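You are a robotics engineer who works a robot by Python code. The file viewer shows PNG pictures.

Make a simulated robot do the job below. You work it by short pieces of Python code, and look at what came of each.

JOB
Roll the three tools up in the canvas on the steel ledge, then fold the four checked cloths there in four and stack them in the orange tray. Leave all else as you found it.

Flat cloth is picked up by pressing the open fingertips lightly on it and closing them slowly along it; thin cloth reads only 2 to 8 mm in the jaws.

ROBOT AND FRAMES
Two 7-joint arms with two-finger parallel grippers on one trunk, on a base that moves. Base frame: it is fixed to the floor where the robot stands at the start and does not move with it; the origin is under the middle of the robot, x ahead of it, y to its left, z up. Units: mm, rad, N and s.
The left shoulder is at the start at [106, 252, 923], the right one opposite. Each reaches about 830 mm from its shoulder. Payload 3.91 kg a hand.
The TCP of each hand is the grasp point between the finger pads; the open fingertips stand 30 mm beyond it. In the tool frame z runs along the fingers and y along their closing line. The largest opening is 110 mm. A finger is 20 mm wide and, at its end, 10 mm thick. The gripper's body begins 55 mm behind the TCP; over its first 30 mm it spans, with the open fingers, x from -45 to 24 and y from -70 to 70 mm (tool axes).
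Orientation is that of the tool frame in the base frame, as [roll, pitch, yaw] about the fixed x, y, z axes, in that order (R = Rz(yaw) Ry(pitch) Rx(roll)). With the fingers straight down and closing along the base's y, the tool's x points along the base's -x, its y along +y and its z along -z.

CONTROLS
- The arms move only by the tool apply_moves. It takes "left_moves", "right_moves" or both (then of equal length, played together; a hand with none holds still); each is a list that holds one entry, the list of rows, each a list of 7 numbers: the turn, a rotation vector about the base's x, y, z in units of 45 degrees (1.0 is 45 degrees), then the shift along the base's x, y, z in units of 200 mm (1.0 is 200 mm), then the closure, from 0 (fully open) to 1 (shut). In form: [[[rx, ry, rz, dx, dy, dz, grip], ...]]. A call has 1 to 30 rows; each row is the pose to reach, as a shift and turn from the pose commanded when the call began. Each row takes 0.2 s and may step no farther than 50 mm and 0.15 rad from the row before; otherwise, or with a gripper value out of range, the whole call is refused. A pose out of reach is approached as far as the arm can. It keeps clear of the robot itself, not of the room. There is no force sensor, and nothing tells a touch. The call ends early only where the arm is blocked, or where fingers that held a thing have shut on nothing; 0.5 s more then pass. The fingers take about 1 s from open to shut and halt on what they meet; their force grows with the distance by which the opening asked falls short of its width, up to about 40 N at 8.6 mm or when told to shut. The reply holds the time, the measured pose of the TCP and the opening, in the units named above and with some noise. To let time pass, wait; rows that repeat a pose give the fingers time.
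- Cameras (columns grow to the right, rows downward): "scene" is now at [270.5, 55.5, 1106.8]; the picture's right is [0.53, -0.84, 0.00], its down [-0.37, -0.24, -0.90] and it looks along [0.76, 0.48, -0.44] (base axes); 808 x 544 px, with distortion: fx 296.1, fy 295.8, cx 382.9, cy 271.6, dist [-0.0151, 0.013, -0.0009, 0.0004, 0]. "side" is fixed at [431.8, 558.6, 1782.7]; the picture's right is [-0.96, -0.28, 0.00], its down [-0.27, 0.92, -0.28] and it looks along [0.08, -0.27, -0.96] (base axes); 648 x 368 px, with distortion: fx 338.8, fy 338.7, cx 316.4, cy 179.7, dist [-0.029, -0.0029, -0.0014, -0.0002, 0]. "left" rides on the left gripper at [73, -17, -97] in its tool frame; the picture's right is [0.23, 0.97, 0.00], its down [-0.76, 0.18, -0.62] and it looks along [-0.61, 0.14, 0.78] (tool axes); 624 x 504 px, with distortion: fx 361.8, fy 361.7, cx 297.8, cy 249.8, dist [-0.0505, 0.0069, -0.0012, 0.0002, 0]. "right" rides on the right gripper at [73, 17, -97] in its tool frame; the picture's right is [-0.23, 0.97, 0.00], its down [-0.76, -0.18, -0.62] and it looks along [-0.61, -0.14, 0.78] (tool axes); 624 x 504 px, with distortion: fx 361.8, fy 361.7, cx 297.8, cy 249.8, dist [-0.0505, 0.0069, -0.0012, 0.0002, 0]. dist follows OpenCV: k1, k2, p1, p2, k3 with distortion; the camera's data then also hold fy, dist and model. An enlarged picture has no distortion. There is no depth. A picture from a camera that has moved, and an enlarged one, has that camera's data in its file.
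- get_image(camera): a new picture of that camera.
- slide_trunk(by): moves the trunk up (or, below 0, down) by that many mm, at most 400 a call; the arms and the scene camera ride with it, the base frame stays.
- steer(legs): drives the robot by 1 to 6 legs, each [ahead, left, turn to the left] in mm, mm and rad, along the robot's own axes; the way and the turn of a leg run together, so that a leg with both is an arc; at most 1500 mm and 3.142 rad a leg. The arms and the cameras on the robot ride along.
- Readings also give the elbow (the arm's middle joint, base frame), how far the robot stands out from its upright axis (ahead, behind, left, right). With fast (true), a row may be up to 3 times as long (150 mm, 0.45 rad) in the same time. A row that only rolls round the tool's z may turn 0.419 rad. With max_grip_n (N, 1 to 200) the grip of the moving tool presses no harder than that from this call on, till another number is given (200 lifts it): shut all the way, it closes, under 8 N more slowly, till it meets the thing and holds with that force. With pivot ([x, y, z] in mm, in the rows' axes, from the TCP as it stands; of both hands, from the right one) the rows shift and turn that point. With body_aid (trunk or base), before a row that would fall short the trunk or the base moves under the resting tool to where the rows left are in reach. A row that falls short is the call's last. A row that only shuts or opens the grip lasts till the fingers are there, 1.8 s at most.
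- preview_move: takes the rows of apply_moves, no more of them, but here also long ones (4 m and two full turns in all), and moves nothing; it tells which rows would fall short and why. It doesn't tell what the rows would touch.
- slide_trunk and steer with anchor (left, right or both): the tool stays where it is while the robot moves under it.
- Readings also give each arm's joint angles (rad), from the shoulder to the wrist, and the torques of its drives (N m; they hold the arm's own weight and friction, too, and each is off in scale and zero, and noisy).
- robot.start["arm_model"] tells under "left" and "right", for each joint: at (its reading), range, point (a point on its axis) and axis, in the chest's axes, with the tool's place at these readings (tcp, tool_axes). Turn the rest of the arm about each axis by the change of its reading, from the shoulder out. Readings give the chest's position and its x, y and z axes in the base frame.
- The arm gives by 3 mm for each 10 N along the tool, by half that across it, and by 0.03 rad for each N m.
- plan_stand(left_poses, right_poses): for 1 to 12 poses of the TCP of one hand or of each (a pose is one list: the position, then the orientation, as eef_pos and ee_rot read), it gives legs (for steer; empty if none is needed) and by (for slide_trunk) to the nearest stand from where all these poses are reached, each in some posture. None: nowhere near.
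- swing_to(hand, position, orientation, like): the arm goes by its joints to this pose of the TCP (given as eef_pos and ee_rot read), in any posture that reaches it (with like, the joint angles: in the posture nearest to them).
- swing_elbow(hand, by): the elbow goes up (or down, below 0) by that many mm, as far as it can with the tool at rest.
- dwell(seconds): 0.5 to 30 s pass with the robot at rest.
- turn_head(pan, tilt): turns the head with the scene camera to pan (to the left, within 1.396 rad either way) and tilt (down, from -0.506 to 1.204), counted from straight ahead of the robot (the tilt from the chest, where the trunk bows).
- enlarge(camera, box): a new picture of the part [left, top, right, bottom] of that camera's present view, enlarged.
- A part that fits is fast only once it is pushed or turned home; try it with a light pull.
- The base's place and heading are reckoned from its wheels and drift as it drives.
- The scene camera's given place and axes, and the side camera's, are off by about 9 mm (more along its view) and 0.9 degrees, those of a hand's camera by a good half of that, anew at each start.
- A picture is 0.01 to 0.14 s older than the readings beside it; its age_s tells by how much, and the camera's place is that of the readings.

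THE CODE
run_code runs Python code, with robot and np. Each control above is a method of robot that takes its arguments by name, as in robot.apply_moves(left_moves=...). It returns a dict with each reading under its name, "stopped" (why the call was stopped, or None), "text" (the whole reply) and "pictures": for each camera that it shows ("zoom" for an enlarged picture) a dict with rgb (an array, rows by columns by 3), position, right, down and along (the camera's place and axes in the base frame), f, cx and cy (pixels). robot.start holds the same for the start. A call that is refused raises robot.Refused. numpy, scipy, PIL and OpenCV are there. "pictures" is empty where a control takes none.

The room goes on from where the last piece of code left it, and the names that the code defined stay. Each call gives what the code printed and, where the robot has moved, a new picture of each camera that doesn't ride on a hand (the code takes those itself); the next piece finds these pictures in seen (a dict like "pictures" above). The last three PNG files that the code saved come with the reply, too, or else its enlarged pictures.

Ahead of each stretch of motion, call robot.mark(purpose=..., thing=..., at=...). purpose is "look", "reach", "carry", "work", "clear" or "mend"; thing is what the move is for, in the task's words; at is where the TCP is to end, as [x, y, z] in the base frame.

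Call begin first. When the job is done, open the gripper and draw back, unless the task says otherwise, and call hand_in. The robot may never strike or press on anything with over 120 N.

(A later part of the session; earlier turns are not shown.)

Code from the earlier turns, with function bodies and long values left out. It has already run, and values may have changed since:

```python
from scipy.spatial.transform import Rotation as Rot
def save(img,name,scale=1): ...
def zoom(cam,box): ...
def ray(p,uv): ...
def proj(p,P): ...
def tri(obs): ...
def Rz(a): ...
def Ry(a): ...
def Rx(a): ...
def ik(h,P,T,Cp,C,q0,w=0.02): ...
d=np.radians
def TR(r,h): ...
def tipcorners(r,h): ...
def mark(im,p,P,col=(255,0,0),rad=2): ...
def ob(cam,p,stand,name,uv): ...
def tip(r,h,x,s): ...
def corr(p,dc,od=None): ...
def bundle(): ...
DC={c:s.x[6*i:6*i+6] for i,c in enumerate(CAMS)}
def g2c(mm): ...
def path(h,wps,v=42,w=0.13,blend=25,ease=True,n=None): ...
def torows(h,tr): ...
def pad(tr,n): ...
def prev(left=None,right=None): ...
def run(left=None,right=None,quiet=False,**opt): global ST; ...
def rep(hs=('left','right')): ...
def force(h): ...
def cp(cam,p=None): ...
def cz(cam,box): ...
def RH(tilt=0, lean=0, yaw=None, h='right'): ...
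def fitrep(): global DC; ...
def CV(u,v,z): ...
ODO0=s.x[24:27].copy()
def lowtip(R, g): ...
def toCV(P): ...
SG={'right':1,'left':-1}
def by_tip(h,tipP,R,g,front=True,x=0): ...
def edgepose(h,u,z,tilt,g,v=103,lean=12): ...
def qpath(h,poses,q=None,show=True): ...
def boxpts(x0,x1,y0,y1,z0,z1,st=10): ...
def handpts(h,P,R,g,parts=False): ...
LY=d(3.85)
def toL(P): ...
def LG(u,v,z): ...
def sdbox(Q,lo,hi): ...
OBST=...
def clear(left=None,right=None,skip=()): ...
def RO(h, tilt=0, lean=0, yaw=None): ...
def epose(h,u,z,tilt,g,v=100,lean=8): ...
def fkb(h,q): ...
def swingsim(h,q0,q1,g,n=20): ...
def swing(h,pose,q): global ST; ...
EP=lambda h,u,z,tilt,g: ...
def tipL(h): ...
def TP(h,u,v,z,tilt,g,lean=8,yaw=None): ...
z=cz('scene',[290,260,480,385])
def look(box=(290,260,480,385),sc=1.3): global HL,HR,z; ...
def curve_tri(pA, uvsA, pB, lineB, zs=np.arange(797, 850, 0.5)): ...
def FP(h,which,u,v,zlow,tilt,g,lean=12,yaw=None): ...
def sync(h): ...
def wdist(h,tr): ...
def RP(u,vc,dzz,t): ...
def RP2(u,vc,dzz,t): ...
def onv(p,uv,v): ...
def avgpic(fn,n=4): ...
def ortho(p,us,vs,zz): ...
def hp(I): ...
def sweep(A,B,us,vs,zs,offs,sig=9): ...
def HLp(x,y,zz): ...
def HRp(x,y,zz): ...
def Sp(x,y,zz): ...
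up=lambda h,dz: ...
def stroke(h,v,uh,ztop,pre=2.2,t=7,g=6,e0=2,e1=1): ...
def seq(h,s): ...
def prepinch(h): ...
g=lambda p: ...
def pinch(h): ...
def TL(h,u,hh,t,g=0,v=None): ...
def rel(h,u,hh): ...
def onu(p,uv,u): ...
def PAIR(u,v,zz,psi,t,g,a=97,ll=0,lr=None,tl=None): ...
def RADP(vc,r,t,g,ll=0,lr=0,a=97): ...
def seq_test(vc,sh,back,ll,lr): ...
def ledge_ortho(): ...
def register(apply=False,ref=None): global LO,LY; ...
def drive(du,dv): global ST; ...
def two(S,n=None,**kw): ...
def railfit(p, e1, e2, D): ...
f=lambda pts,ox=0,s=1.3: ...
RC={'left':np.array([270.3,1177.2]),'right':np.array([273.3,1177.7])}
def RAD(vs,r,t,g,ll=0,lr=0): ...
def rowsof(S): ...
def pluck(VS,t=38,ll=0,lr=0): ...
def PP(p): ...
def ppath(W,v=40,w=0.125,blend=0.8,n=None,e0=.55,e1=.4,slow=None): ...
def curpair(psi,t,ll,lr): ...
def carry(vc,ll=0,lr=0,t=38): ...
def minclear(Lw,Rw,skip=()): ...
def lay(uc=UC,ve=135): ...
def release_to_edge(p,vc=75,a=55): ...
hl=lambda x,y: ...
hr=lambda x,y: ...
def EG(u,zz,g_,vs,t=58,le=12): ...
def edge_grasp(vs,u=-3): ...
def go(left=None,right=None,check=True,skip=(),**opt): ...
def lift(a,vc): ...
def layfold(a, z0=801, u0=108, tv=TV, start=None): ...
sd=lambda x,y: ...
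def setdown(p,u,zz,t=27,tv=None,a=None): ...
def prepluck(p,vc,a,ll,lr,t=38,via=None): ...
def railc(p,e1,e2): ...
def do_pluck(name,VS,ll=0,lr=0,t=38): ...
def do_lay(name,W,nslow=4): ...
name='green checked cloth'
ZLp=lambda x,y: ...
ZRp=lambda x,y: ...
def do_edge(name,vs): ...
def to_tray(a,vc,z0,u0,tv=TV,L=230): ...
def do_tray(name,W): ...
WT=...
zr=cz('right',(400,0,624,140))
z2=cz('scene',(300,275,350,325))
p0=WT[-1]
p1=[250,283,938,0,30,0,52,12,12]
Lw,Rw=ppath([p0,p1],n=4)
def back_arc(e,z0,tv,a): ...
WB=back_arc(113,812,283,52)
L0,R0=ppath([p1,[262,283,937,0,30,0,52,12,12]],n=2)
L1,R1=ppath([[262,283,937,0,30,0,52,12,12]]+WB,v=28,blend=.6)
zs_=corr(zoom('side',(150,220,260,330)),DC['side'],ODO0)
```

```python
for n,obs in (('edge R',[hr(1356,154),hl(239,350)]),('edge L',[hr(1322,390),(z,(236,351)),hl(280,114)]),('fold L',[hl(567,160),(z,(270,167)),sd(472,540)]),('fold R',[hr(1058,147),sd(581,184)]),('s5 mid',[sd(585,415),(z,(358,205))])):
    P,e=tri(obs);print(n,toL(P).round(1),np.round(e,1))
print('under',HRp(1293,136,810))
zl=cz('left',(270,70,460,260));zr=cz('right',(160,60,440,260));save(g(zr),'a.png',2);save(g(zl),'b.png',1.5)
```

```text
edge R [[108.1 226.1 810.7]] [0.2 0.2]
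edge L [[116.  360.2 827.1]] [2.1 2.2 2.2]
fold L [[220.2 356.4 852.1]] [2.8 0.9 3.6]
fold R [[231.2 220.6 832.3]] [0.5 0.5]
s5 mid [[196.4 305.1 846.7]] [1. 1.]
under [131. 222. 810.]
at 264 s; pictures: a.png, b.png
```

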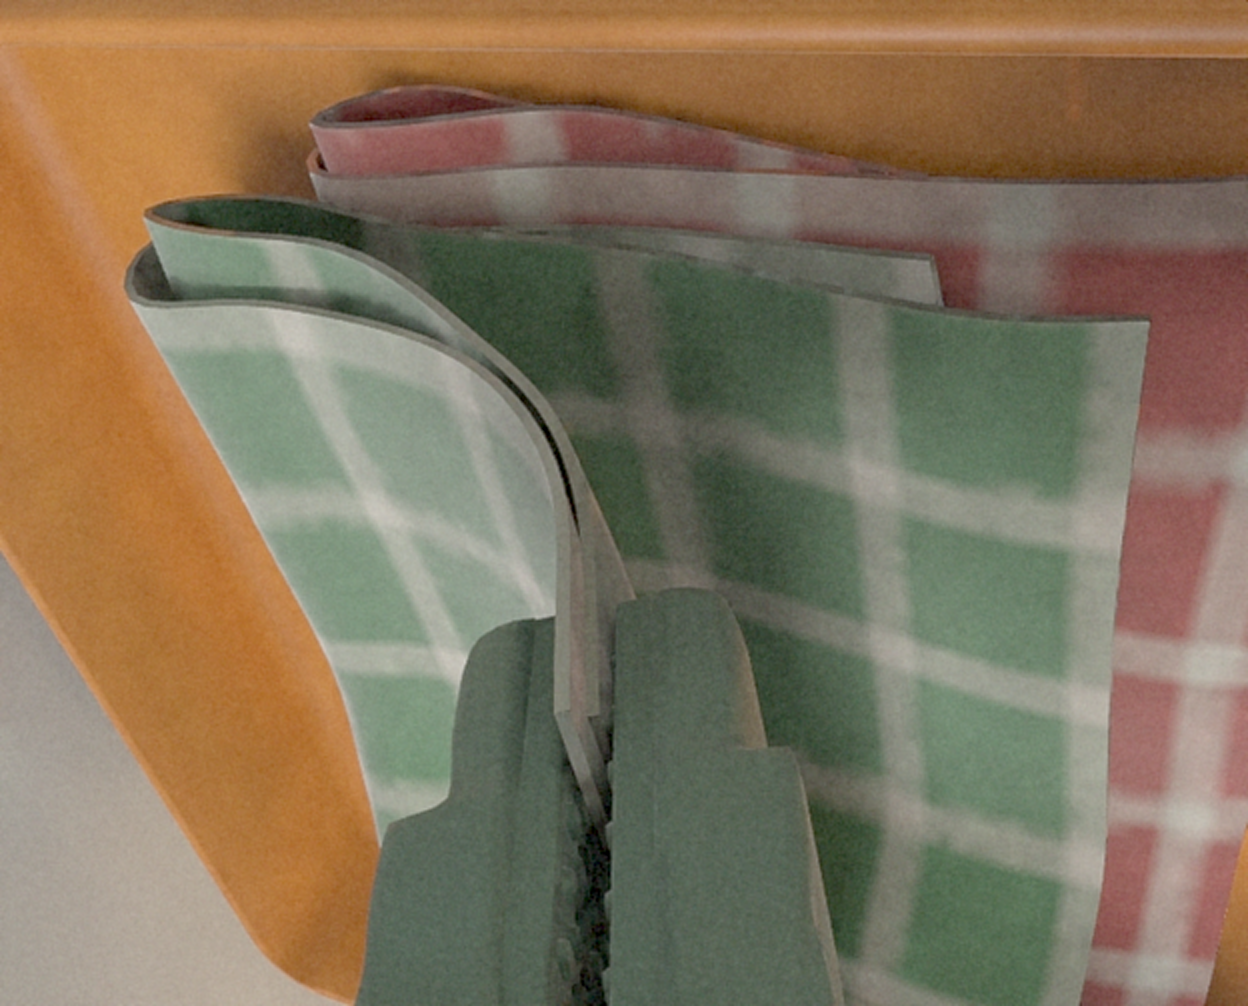

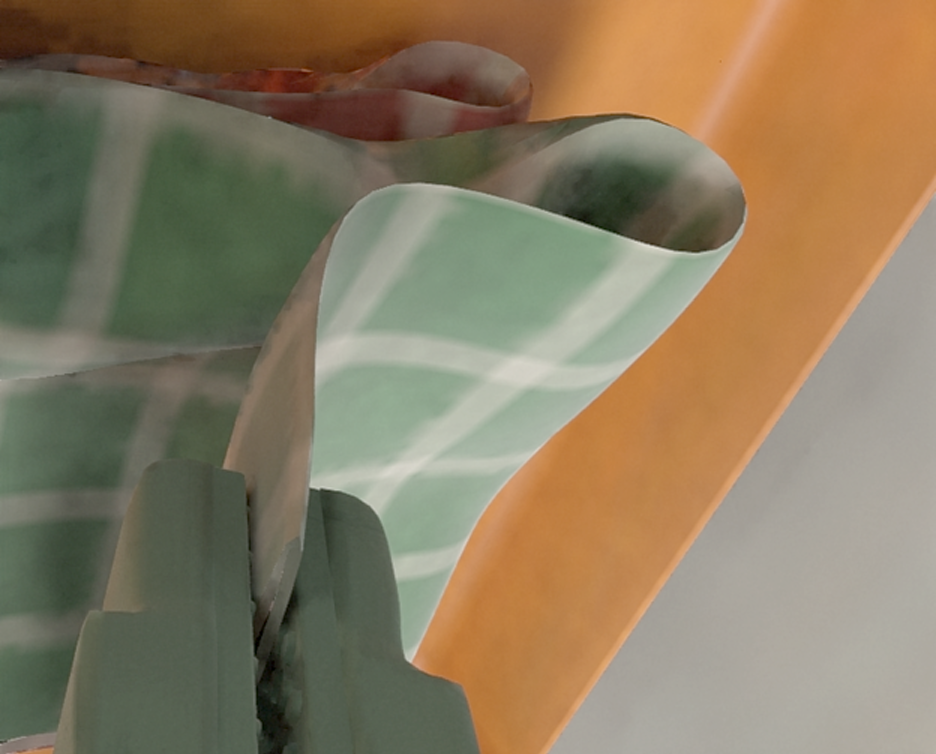

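```python
L1,R1,o3=setdown(WB[-1],128,834,t=32,tv=292)
L2,R2=prepluck(o3,-155,97,14,0,via=[[135,235,965,0,32,32,58,12,11],[170,-40,1150,0,36,36,85,13,4]])
print(wdist('left',L1+L2),wdist('right',R1+R2))
if minclear(L1+L2,R1+R2)>3 and 'every row' in prev(L1+L2,R1+R2)['text']:
    robot.mark(purpose='work',thing=name,at=R1[-4][0].round().tolist())
    run(L1,R1)
    name='brown checked cloth'
    robot.mark(purpose='reach',thing=name,at=R2[-1][0].round().tolist())
    run(L2,R2)
    look((220,210,390,345))
    zs_=corr(zoom('side',(150,220,260,330)),DC['side'],ODO0);save(zs_['rgb'],'c.png',2)
```

```text
[355. 357. 361. 363. 367. 355. 338. 333. 330. 332. 338. 346. 357. 372.
 388. 407. 427. 449. 474. 502. 531. 560. 583. 594. 596.] [484. 488. 492. 494. 497. 488. 476. 459. 442. 426. 409. 395. 383. 374.
 369. 368. 370. 376. 388. 406. 428. 451. 470. 480. 483.]
clearance: {('left', 'fing', 'trayL'): (17.7, 4), 'hh': (44.4, 0)}
PREVIEW every row is in reach
t=265.8 left pos [640.9 692.1 906.7] err [ 1.03  0.05 -0.19] rot err [-0.  -0.   0.3] gap 23.8 q [ 1.86  1.1  -1.89  2.22  0.75 -0.92 -0.18] elbow [386.8, 976.1, 1158.9] F [ 1.   4.  22.2]
t=265.8 right pos [647.7 576.  906.7] err [ 0.04  0.16 -0.19] rot err [-0.2 -0.1  0.3] gap 24.4 q [ 1.58  0.02 -1.56  1.66  0.64 -1.42  0.02] elbow [562.1, 222.0, 1064.9] F [ 6.3  1.  30.9]
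t=270.2 left pos [ 789.3  300.3 1233. ] err [ 1.22  0.2  -0.03] rot err [0.1 0.2 0.2] gap 36.0 q [ 2.27 -0.22 -1.39  0.94  1.25 -1.37 -0.44] elbow [530.9, 597.2, 1291.1] F [ 7.3 -4.1 27.9]
t=270.2 right pos [ 801.6   99.7 1234.6] err [0.61 0.44 0.86] rot err [0.1 0.3 0.2] gap 35.4 q [ 2.04  0.96 -1.09  1.62  1.27 -1.59 -1.  ] elbow [475.7, -65.1, 1220.1] F [ 6.7  1.  26.8]
at 270 s; pictures: scene, side, a.png, b.png, c.png
```

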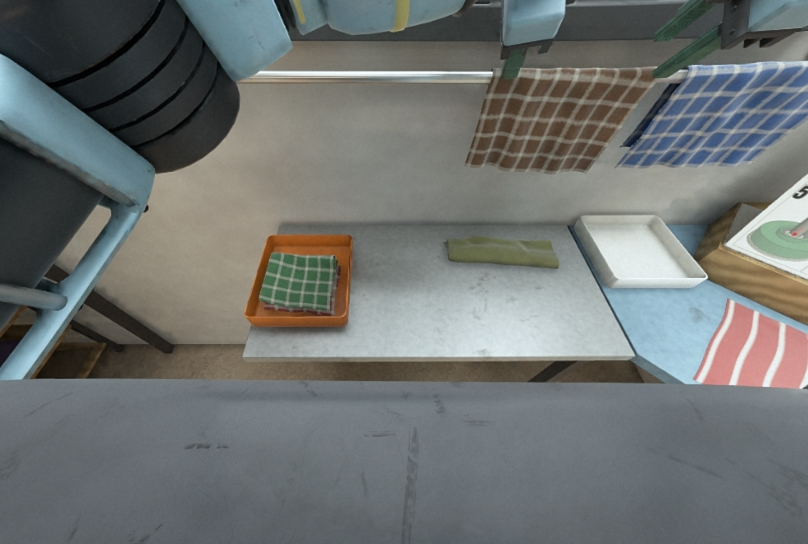

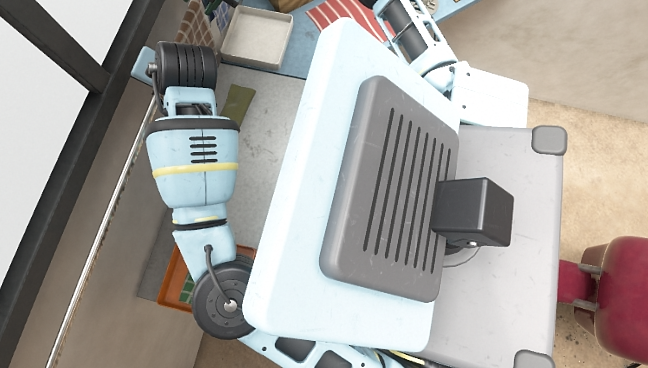

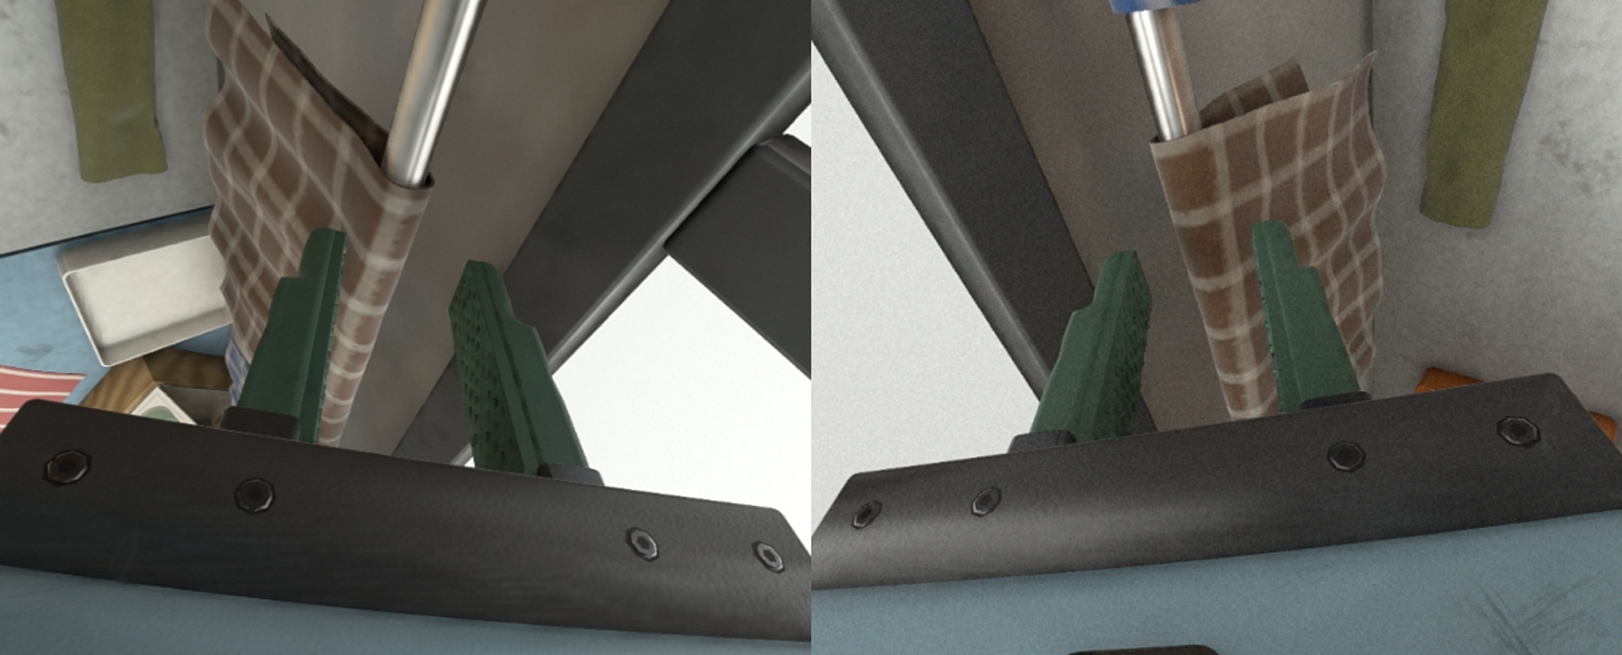

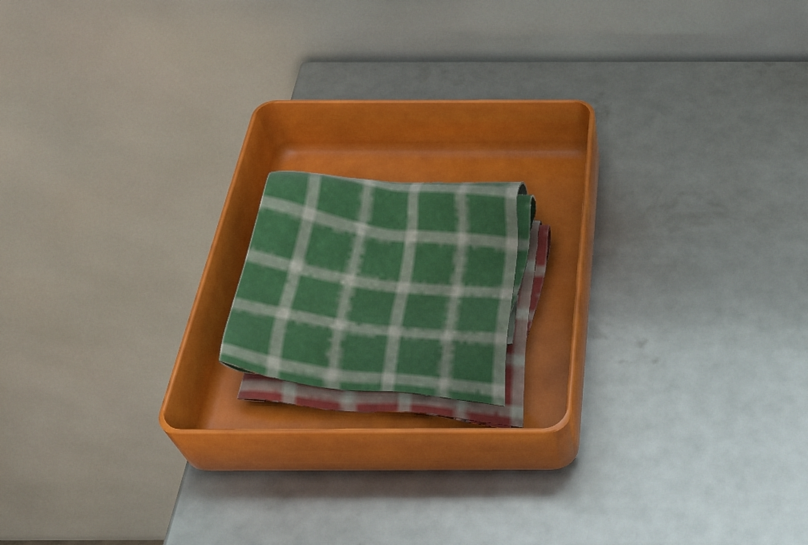

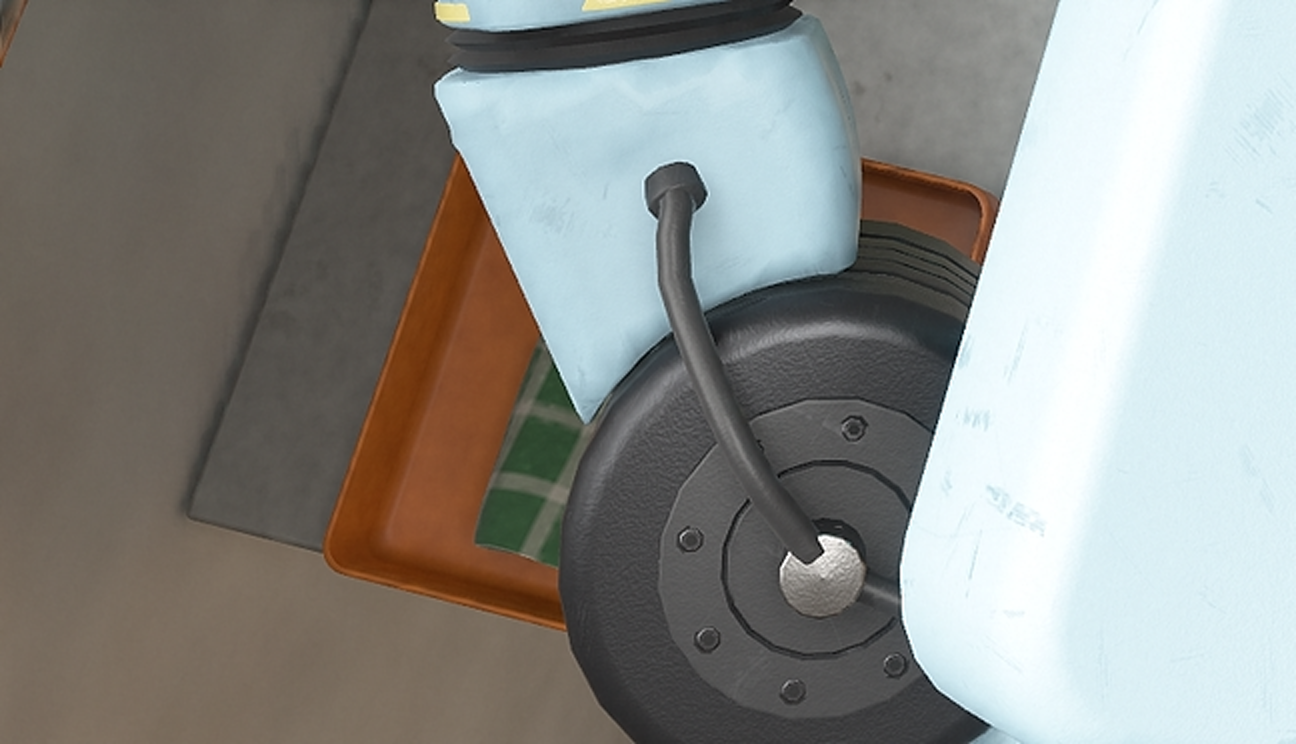

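```python
print('green top',Sp(503,404,815),Sp(220,358,836),'under',Sp(513,344,810),'fold',Sp(272,173,848),Sp(520,183,834))
zl=cz('left',(130,0,390,210));zr=cz('right',(220,0,480,210))
save(np.hstack([g(zl),g(zr)]),'a.png',1.3)
zc=cz('scene',(455,52,675,190));save(zc['rgb'],'b.png',1.6)
z2=cz('scene',(295,245,355,325));save(g(z2),'c.png',2)
```

```text
green top [ 92. 219. 815.] [107. 361. 836.] under [131. 219. 810.] fold [219. 356. 848.] [223. 220. 834.]
at 270 s; pictures: a.png, b.png, c.png
```

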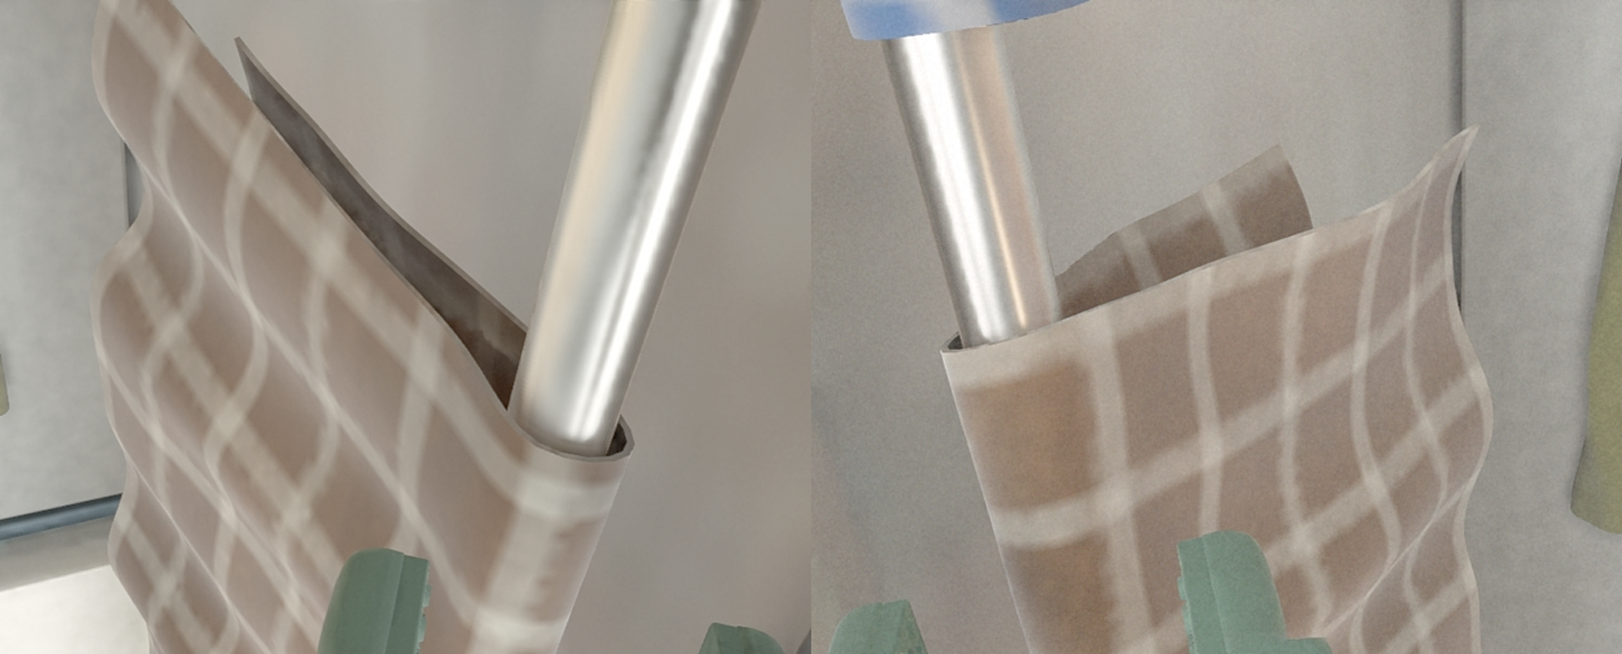

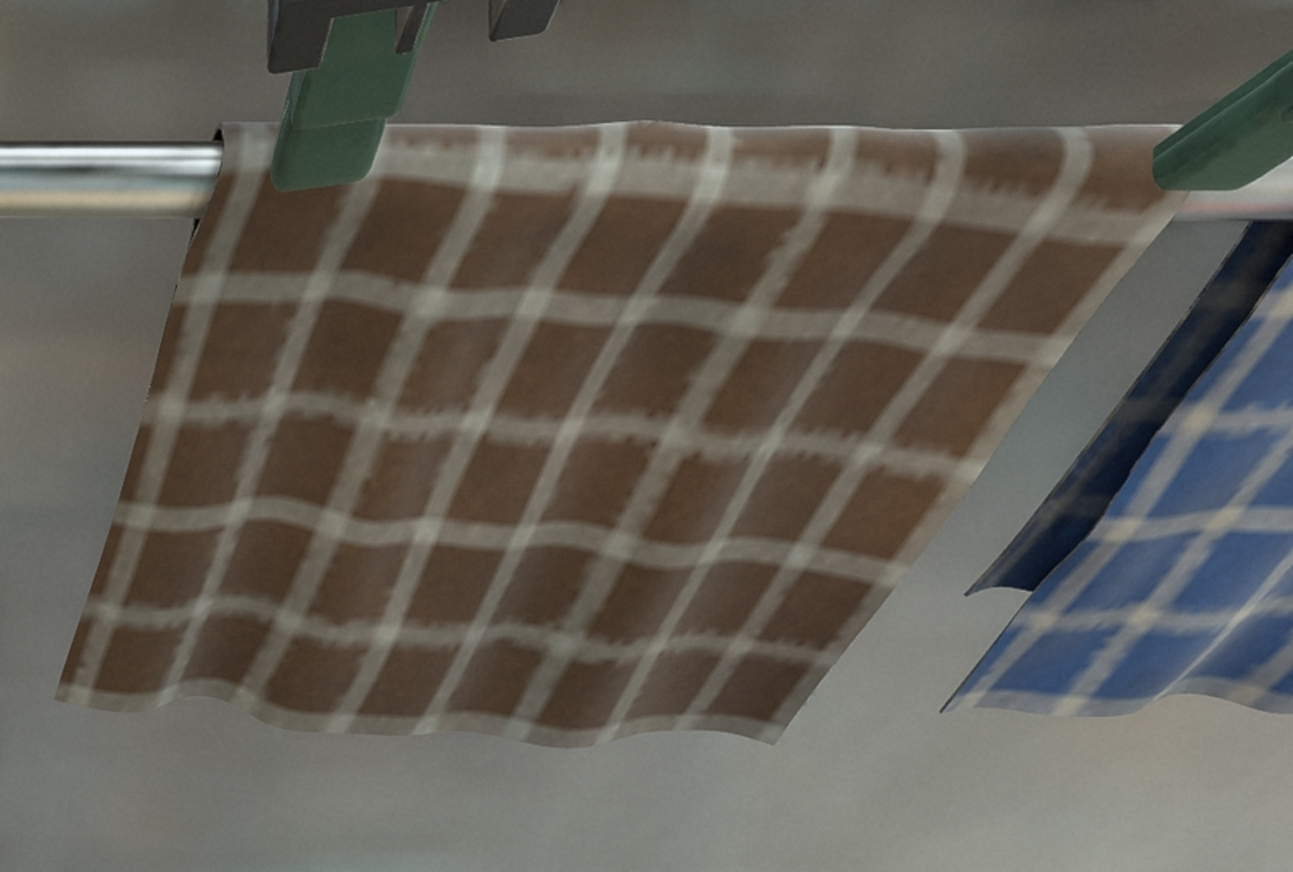

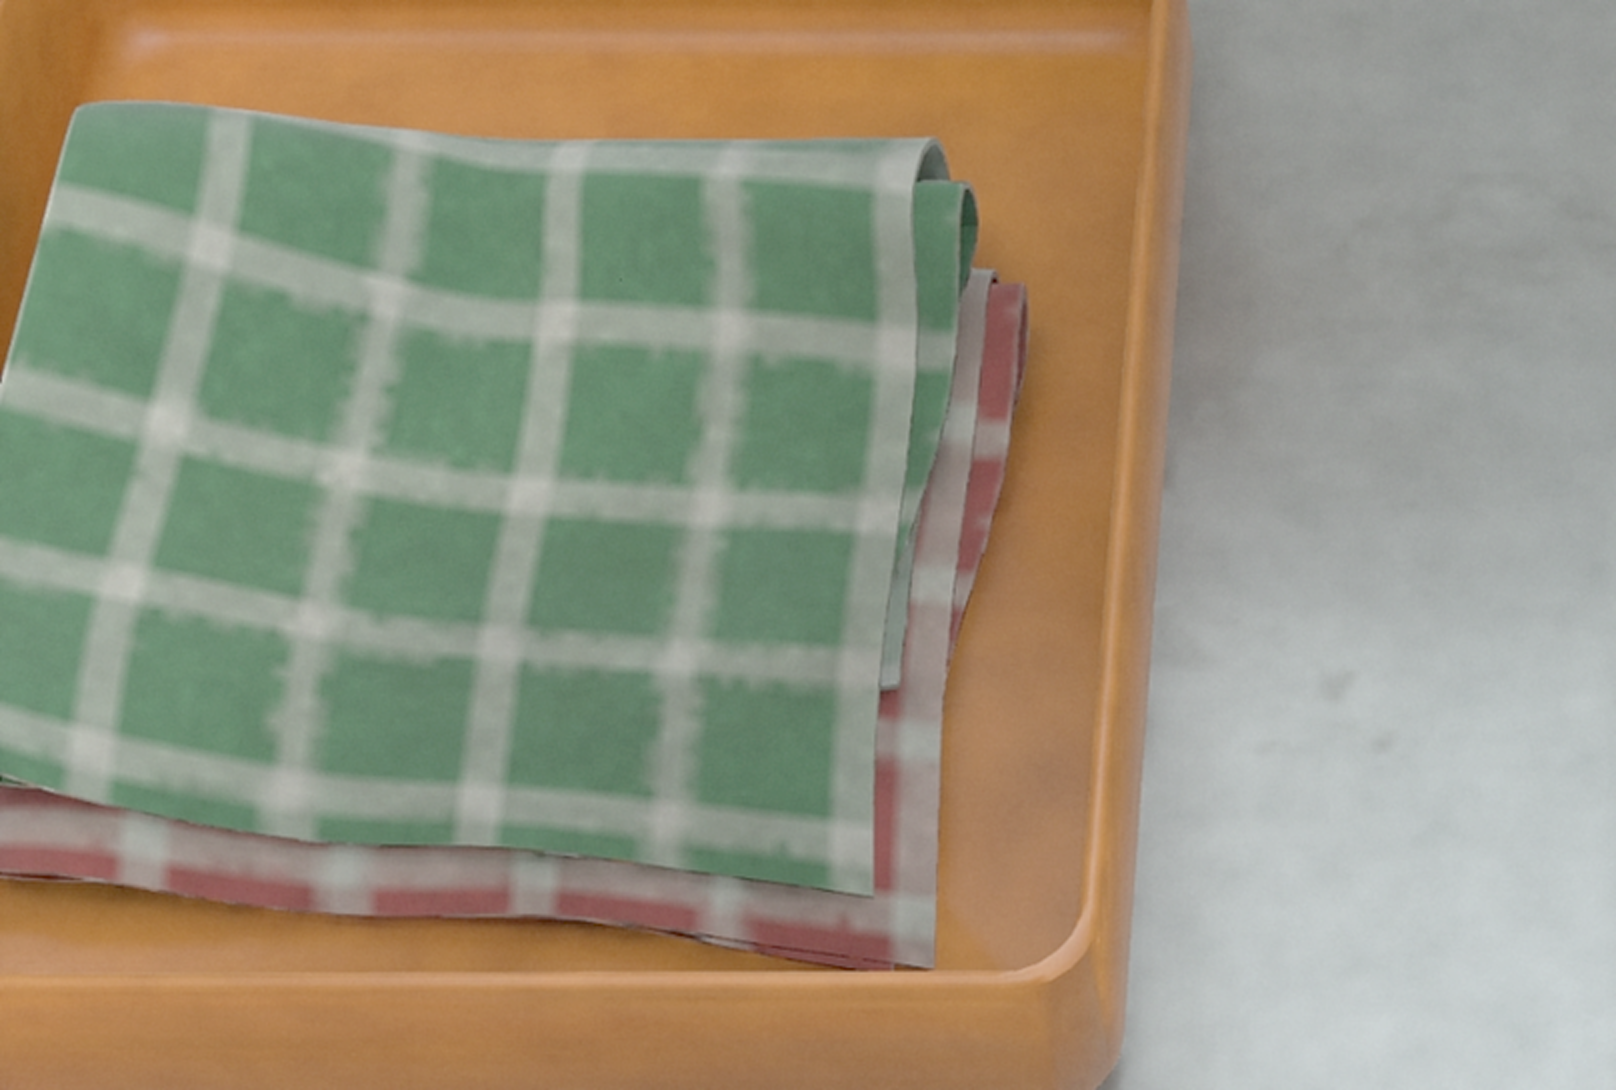

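```python
RC['left']=railc(zl,f([(613,2),(510,405)]),f([(757,2),(607,452)]))
RC['right']=railc(zr,f([(884,42),(962,346)],811.2),f([(1003,30),(1060,316)],811.2))
print(RC)
def onv(p,uv,vv):
    o=toL(np.array(p['position']))[0];dd=ray(p,uv)[0]@Rz(LY);return (o+dd*(vv-o[1])/dd[1]).round(1)
for n,uv,u in [('top L',(222,140),268),('stripe R',(1150,224),263),('stripe R2',(1050,218),263),('stripe L',(250,150),264)]: print(n,onu(zc,(uv[0]/1.6,uv[1]/1.6),u).round(1))
P,e=tri([(zr,f([(1095,310)],811.2)[0]),(zc,f([(1157,224)],0,1.6)[0])]);print('stripe R end',toL(P).round(1),e)
P,e=tri([(zr,f([(1112,500)],811.2)[0]),(zc,f([(1048,220)],0,1.6)[0])]);print('stripe R 1',toL(P).round(1),e)
P,e=tri([(zr,f([(1478,124)],811.2)[0]),(zc,f([(775,744)],0,1.6)[0])]);print('front R',toL(P).round(1),e)
print('end R',onu(zr,f([(1010,338)],811.2)[0],266).round(1),'end L',onu(zl,f([(560,455)])[0],265).round(1),'back R',onu(zr,f([(1279,145)],811.2)[0],283).round(1),'back L',onu(zl,f([(238,38)])[0],280).round(1))
```

```text
by size [ 268.8 1176.8] by planes [ 265.6 1179.9] [-47.13 -47.  ] [-41.05 -40.58]
by size [ 272.3 1178.6] by planes [ 274.1 1176.8] [-43.69 -43.42] [-48.84 -48.59]
{'left': array([ 267.18, 1178.34]), 'right': array([ 273.21, 1177.68])}
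top L [ 268.   -46.7 1187.4]
stripe R [ 263.  -280.1 1171.1]
stripe R2 [ 263.  -254.4 1172.5]
stripe L [ 264.   -52.7 1186.7]
stripe R end [[ 262.9 -282.1 1170.8]] [0.3746089077412202, 0.37460890774144623]
stripe R 1 [[ 263.4 -253.5 1173.1]] [1.3087629426040122, 1.3087629426042293]
front R [[ 263.3 -270.1 1022.5]] [0.49779253030457105, 0.49779253030473575]
end R [ 266.  -284.2 1186.2] end L [ 265.   -50.  1182.7] back R [ 283.  -281.8 1078. ] back L [ 280.   -52.5 1049.7]
at 270 s; pictures: none, as the robot has not moved
```

```python
def RAD2(vs,r,tl,tr,g_,ll=0,lr=0,rr=None):
    o={}
    for h,t,le,r_ in(('left',tl,ll,r),('right',tr,lr,r if rr is None else rr)): o[h]=TP(h,RC[h][0]-r_*np.sin(d(t)),vs[h],RC[h][1]+r_*np.cos(d(t)),t,g_,le)
    return o
VS={'left':-68,'right':-263}
S=[]
ks=np.cumsum([.6,1,1,1,1,1,1,1]);ks=ks/ks[-1]
for k in ks:
    vs={'left':-58-10*min(1,1.5*k),'right':-252-11*min(1,1.5*k)}
    S.append(RAD2(vs,42-22*k**2,38-4*k,38+60*k,36-2*k,14,0))
S+=[RAD2(VS,r_,34,98,g_,14,0) for r_,g_ in((10,33),(3,32),(1,31),(1,0),(4,0),(7,0),(9.5,0),(12,0),(15,0),(20,0))]
Lw,Rw=rowsof(S);print(wdist('left',Lw),wdist('right',Rw))
robot.mark(purpose='reach',thing=name,at=Rw[11][0].round().tolist())
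r=go(Lw,Rw,skip=('rail','brown'),max_grip_n=12)
look((440,40,700,200))
```

```text
[595. 598. 601. 604. 608. 611. 613. 616. 617. 619. 619. 619. 618. 618.
 617. 617. 617. 616.] [465. 434. 407. 385. 371. 364. 365. 375. 384. 390. 392. 392. 390. 387.
 384. 382. 379. 375.]
clearance: {'hh': (117.9, 0)}
PREVIEW left hand would fall short: row 3, 4, 5, 6, 7, 8, 9, 10, 11, 12, 13, 14, 15, 16, 17, 18 (row 3: the arm would meet the robot's body; short by 5.0 mm and 0.017 rad; no clear posture reaches the last pose from here; it does with the base 100.0 mm ahead and 0.0 to the left; it does with the tool turned by [-0.017, -0.262, 0.052] rad about the base axes; with body_aid the robot looks for a place from which the rows are in reach)
NOT RUN
at 270 s; pictures: scene, side, a.png, b.png
```

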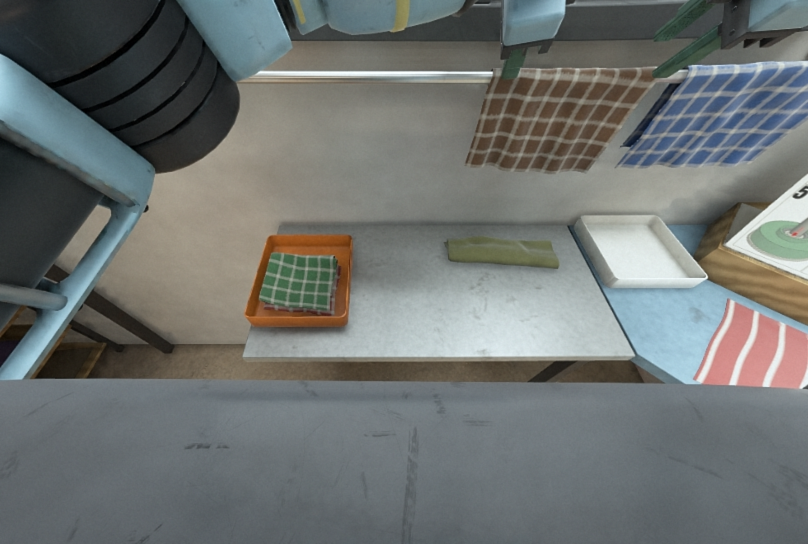

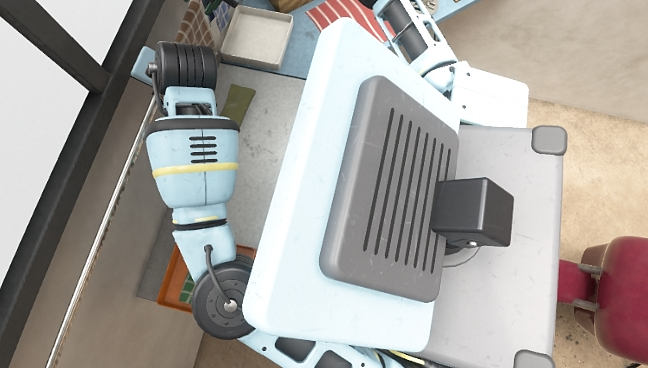

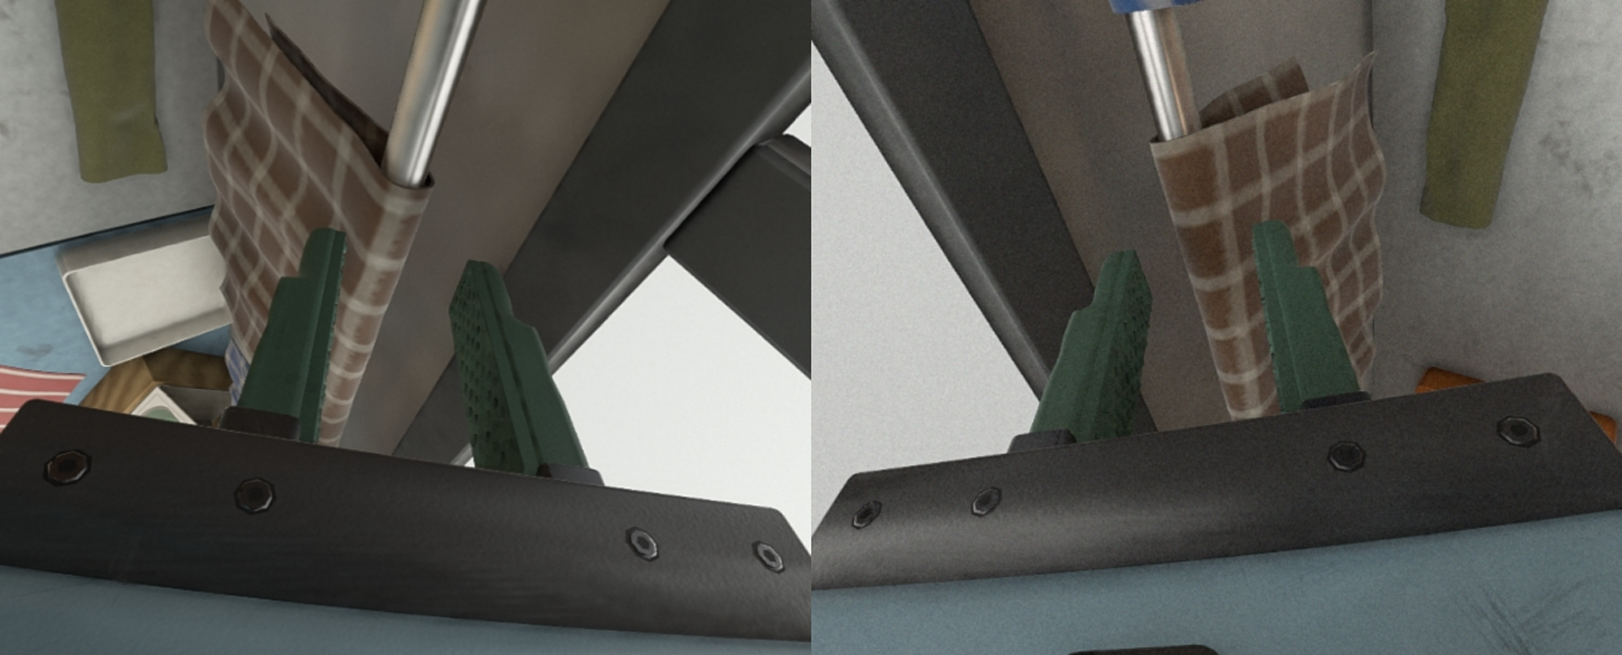

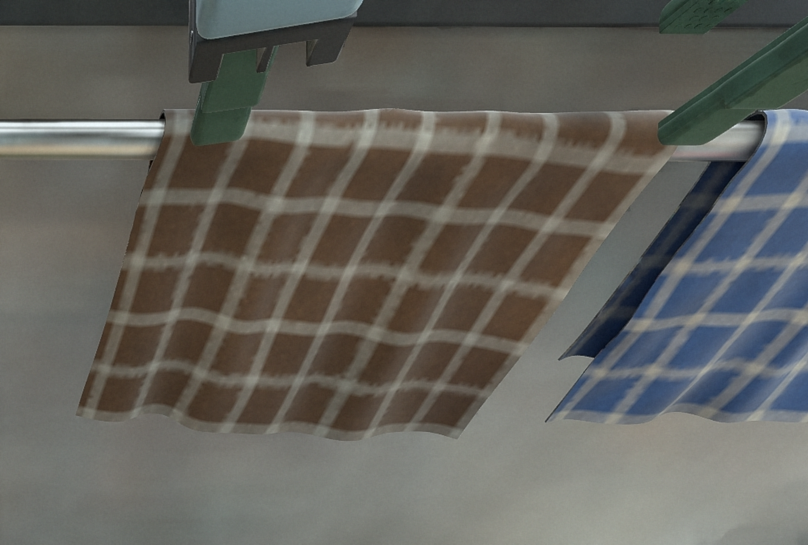

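```python
VS={'left':-67,'right':-263};LL=20
S=[]
for k in ks:
    vs={'left':-58-9*min(1,1.5*k),'right':-252-11*min(1,1.5*k)}
    S.append(RAD2(vs,42-22*k**2,38,38+60*k,36-2*k,14+(LL-14)*min(1,2*k),0))
S+=[RAD2(VS,r_+1,38,98,g_,LL,0,rr=r_) for r_,g_ in((10,33),(3,32),(1,31),(1,0),(4,0),(7,0),(9.5,0),(12,0),(15,0),(20,0))]
Lw,Rw=rowsof(S);print(wdist('left',Lw),wdist('right',Rw))
robot.mark(purpose='reach',thing=name,at=Rw[11][0].round().tolist())
r=go(Lw,Rw,skip=('rail','brown'),max_grip_n=12)
look((440,40,700,200))
```

```text
[591. 589. 588. 586. 587. 588. 589. 590. 593. 594. 595. 595. 594. 593.
 593. 592. 591. 590.] [465. 434. 407. 385. 371. 364. 365. 375. 384. 390. 392. 392. 390. 387.
 384. 382. 379. 375.]
clearance: {'hh': (119.7, 0)}
PREVIEW every row is in reach
t=275.7 left pos [ 797.8  294.3 1217.1] err [ 0.66 -0.4  -0.  ] rot err [0.1 0.  0.3] gap 2.6 q [ 2.23 -0.18 -1.39  0.99  1.26 -1.26 -0.44] elbow [540.1, 612.2, 1276.0] F [10.7 -6.9 28.2]
t=275.7 right pos [ 798.1   88.3 1171.9] err [0.34 0.28 1.18] rot err [-0.1  0.1 -0. ] gap 2.6 q [ 1.36  1.28 -1.02  2.09 -0.28 -0.74  0.05] elbow [377.0, -124.7, 1130.0] F [-3.8 -5.4 20.4]
at 277 s; pictures: scene, side, a.png, b.png
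```

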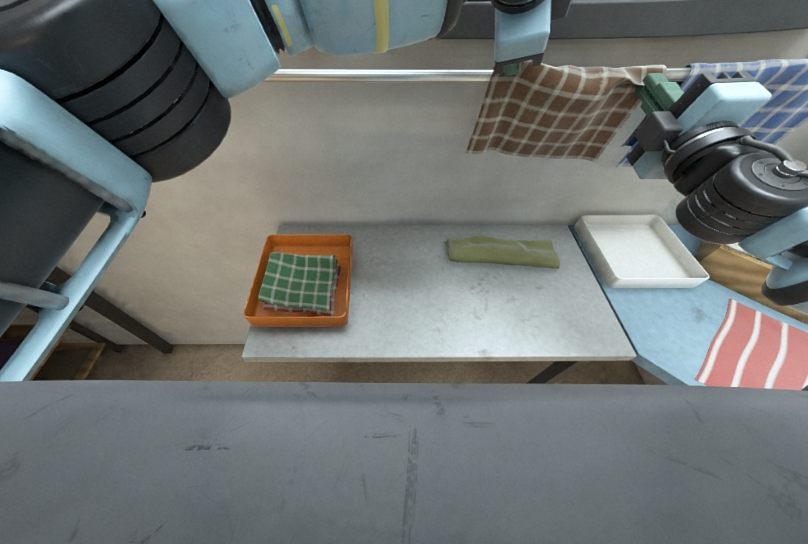

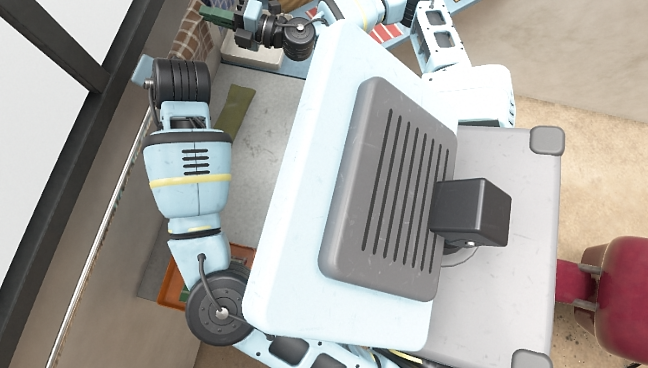

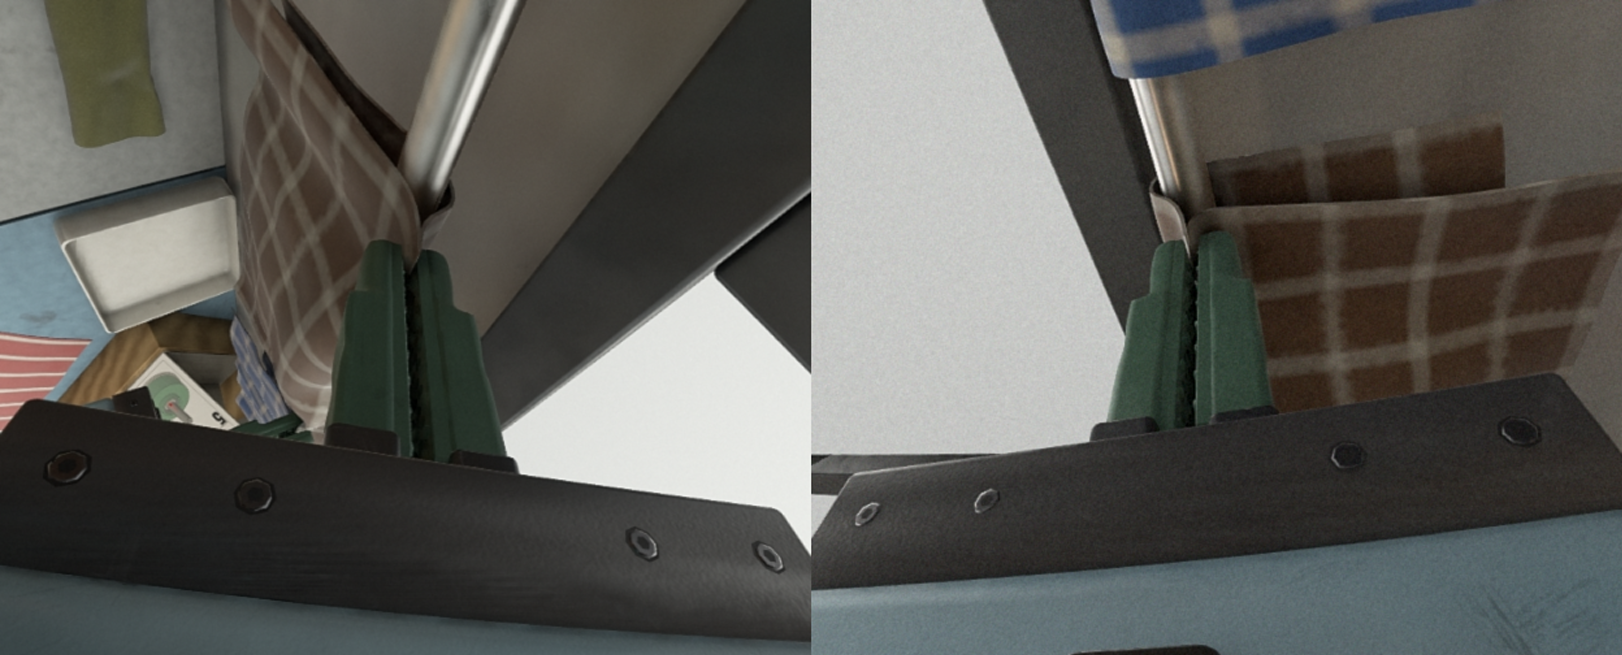

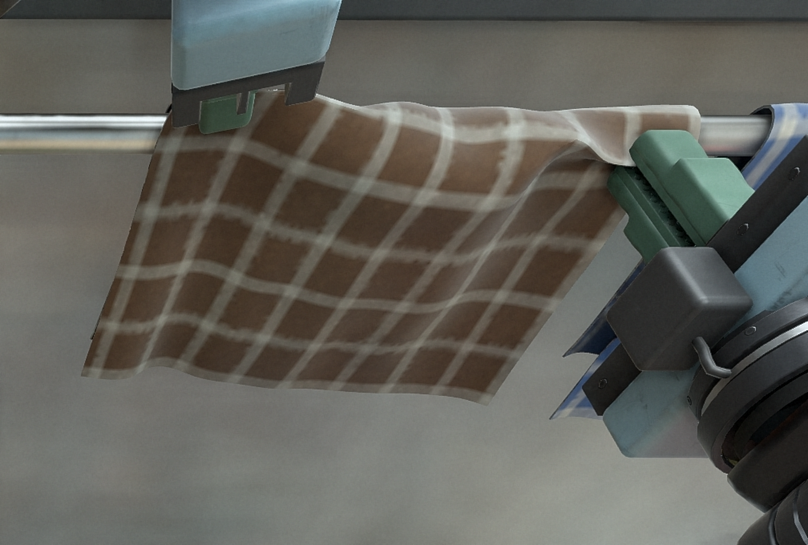

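```python
def PP(p):
    p=list(p)+[0]*(11-len(p));o=PAIR(p[0],p[1],p[2],p[3],p[4]+p[9],p[5],p[6],p[7],p[8],tl=p[4])
    o['right']=(o['right'][0]+[0,0,p[10]/2],)+o['right'][1:];o['left']=(o['left'][0]-[0,0,p[10]/2],)+o['left'][1:];return o
def ppath(W,v=40,w=0.125,blend=0.8,n=None,e0=.55,e1=.4,slow=None):
    W=np.array([list(p)+[0]*(11-len(p)) for p in W],float);K=[PP(p) for p in W]
    L=np.array([max(max(np.linalg.norm(b[h][0]-a[h][0])/v,Rot.from_matrix(b[h][1]@a[h][1].T).magnitude()/w,1e-3) for h in SG) for a,b in zip(K,K[1:])])
    if slow is not None: L=L*np.array(slow)
    s=np.r_[0,np.cumsum(L)];tot=s[-1]
    if n is None: n=int(np.ceil(tot+(1-e0)+(1-e1)+.1))
    sp=np.ones(n);sp[0]=e0;sp[-1]=e1
    if n>5 and e1<.8: sp[-2]=.8
    t=np.cumsum(sp)/sp.sum();S=[]
    for u in np.clip(t*tot,0,tot):
        b=min(blend,u,tot-u);us=np.linspace(u-b,u+b,9)
        p=[np.interp(us,s,W[:,i]).mean() for i in range(11)];p[5]=np.interp(u,s,W[:,5]);S.append(PP(p))
    return rowsof(S)
OBST.pop('brown',None);A_=101
def lay(uc=96,ve=135,ll=0):
    return [[uc,ve-128,934,90,-21,0,A_,ll,-9],[uc,ve-60,862,90,-24,0,A_,ll,-10],[uc,ve-14,820,90,-24,0,A_,ll,-11],[uc,ve,812,90,-24,0,A_,ll,-11]]
c0=curpair(0,38,LL,0)+[60,tipL('right')[2]-tipL('left')[2]]
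W=[c0,[222,-165,1212,0,38,0,99,LL,0,44,-6],[120,-125,1200,3,24,0,A_,17,0,16,0],[62,-55,1090,32,4,0,A_,12,-4],[60,-28,998,66,-12,0,A_,10,-11],[76,-18,968,83,-18,0,A_,9,-11],[95,-12,958,90,-20,0,A_,8,-9]]+lay(96,135,8)
r=do_lay(name,W)
look((300,220,520,380))
```

```text
33
clearance: {('right', 'fing', 'ledge'): (9.2, 32), ('right', 'fing', 'trayR'): (13.3, 32), ('right', 'fing', 'rail'): (15.1, 0), ('right', 'cam', 'rail'): (19.7, 22), ('left', 'fing', 'ledge'): (11.6, 32), ('left', 'fing', 'rail'): (16.3, 0), 'hh': (88.0, 32)}
PREVIEW every row is in reach
t=284.4 left pos [538.7 481.9 839.3] err [0.71 0.29 0.16] rot err [-0.   0.2  0.1] gap 2.3 q [ 1.52  0.6  -1.72  2.16  0.87 -1.05  1.73] elbow [481.0, 860.1, 1061.0] F [ 3.8  8.3 26. ]
t=284.4 right pos [738.1 495.  840. ] err [0.1  0.09 1.1 ] rot err [ 0.  -0.1  0.1] gap 2.6 q [ 1.69 -0.27 -1.81  0.78  1.15 -1.56 -2.05] elbow [547.0, 312.9, 1099.9] F [-2.8 -2.1 42.5]
at 284 s; pictures: scene, side, a.png, b.png
```

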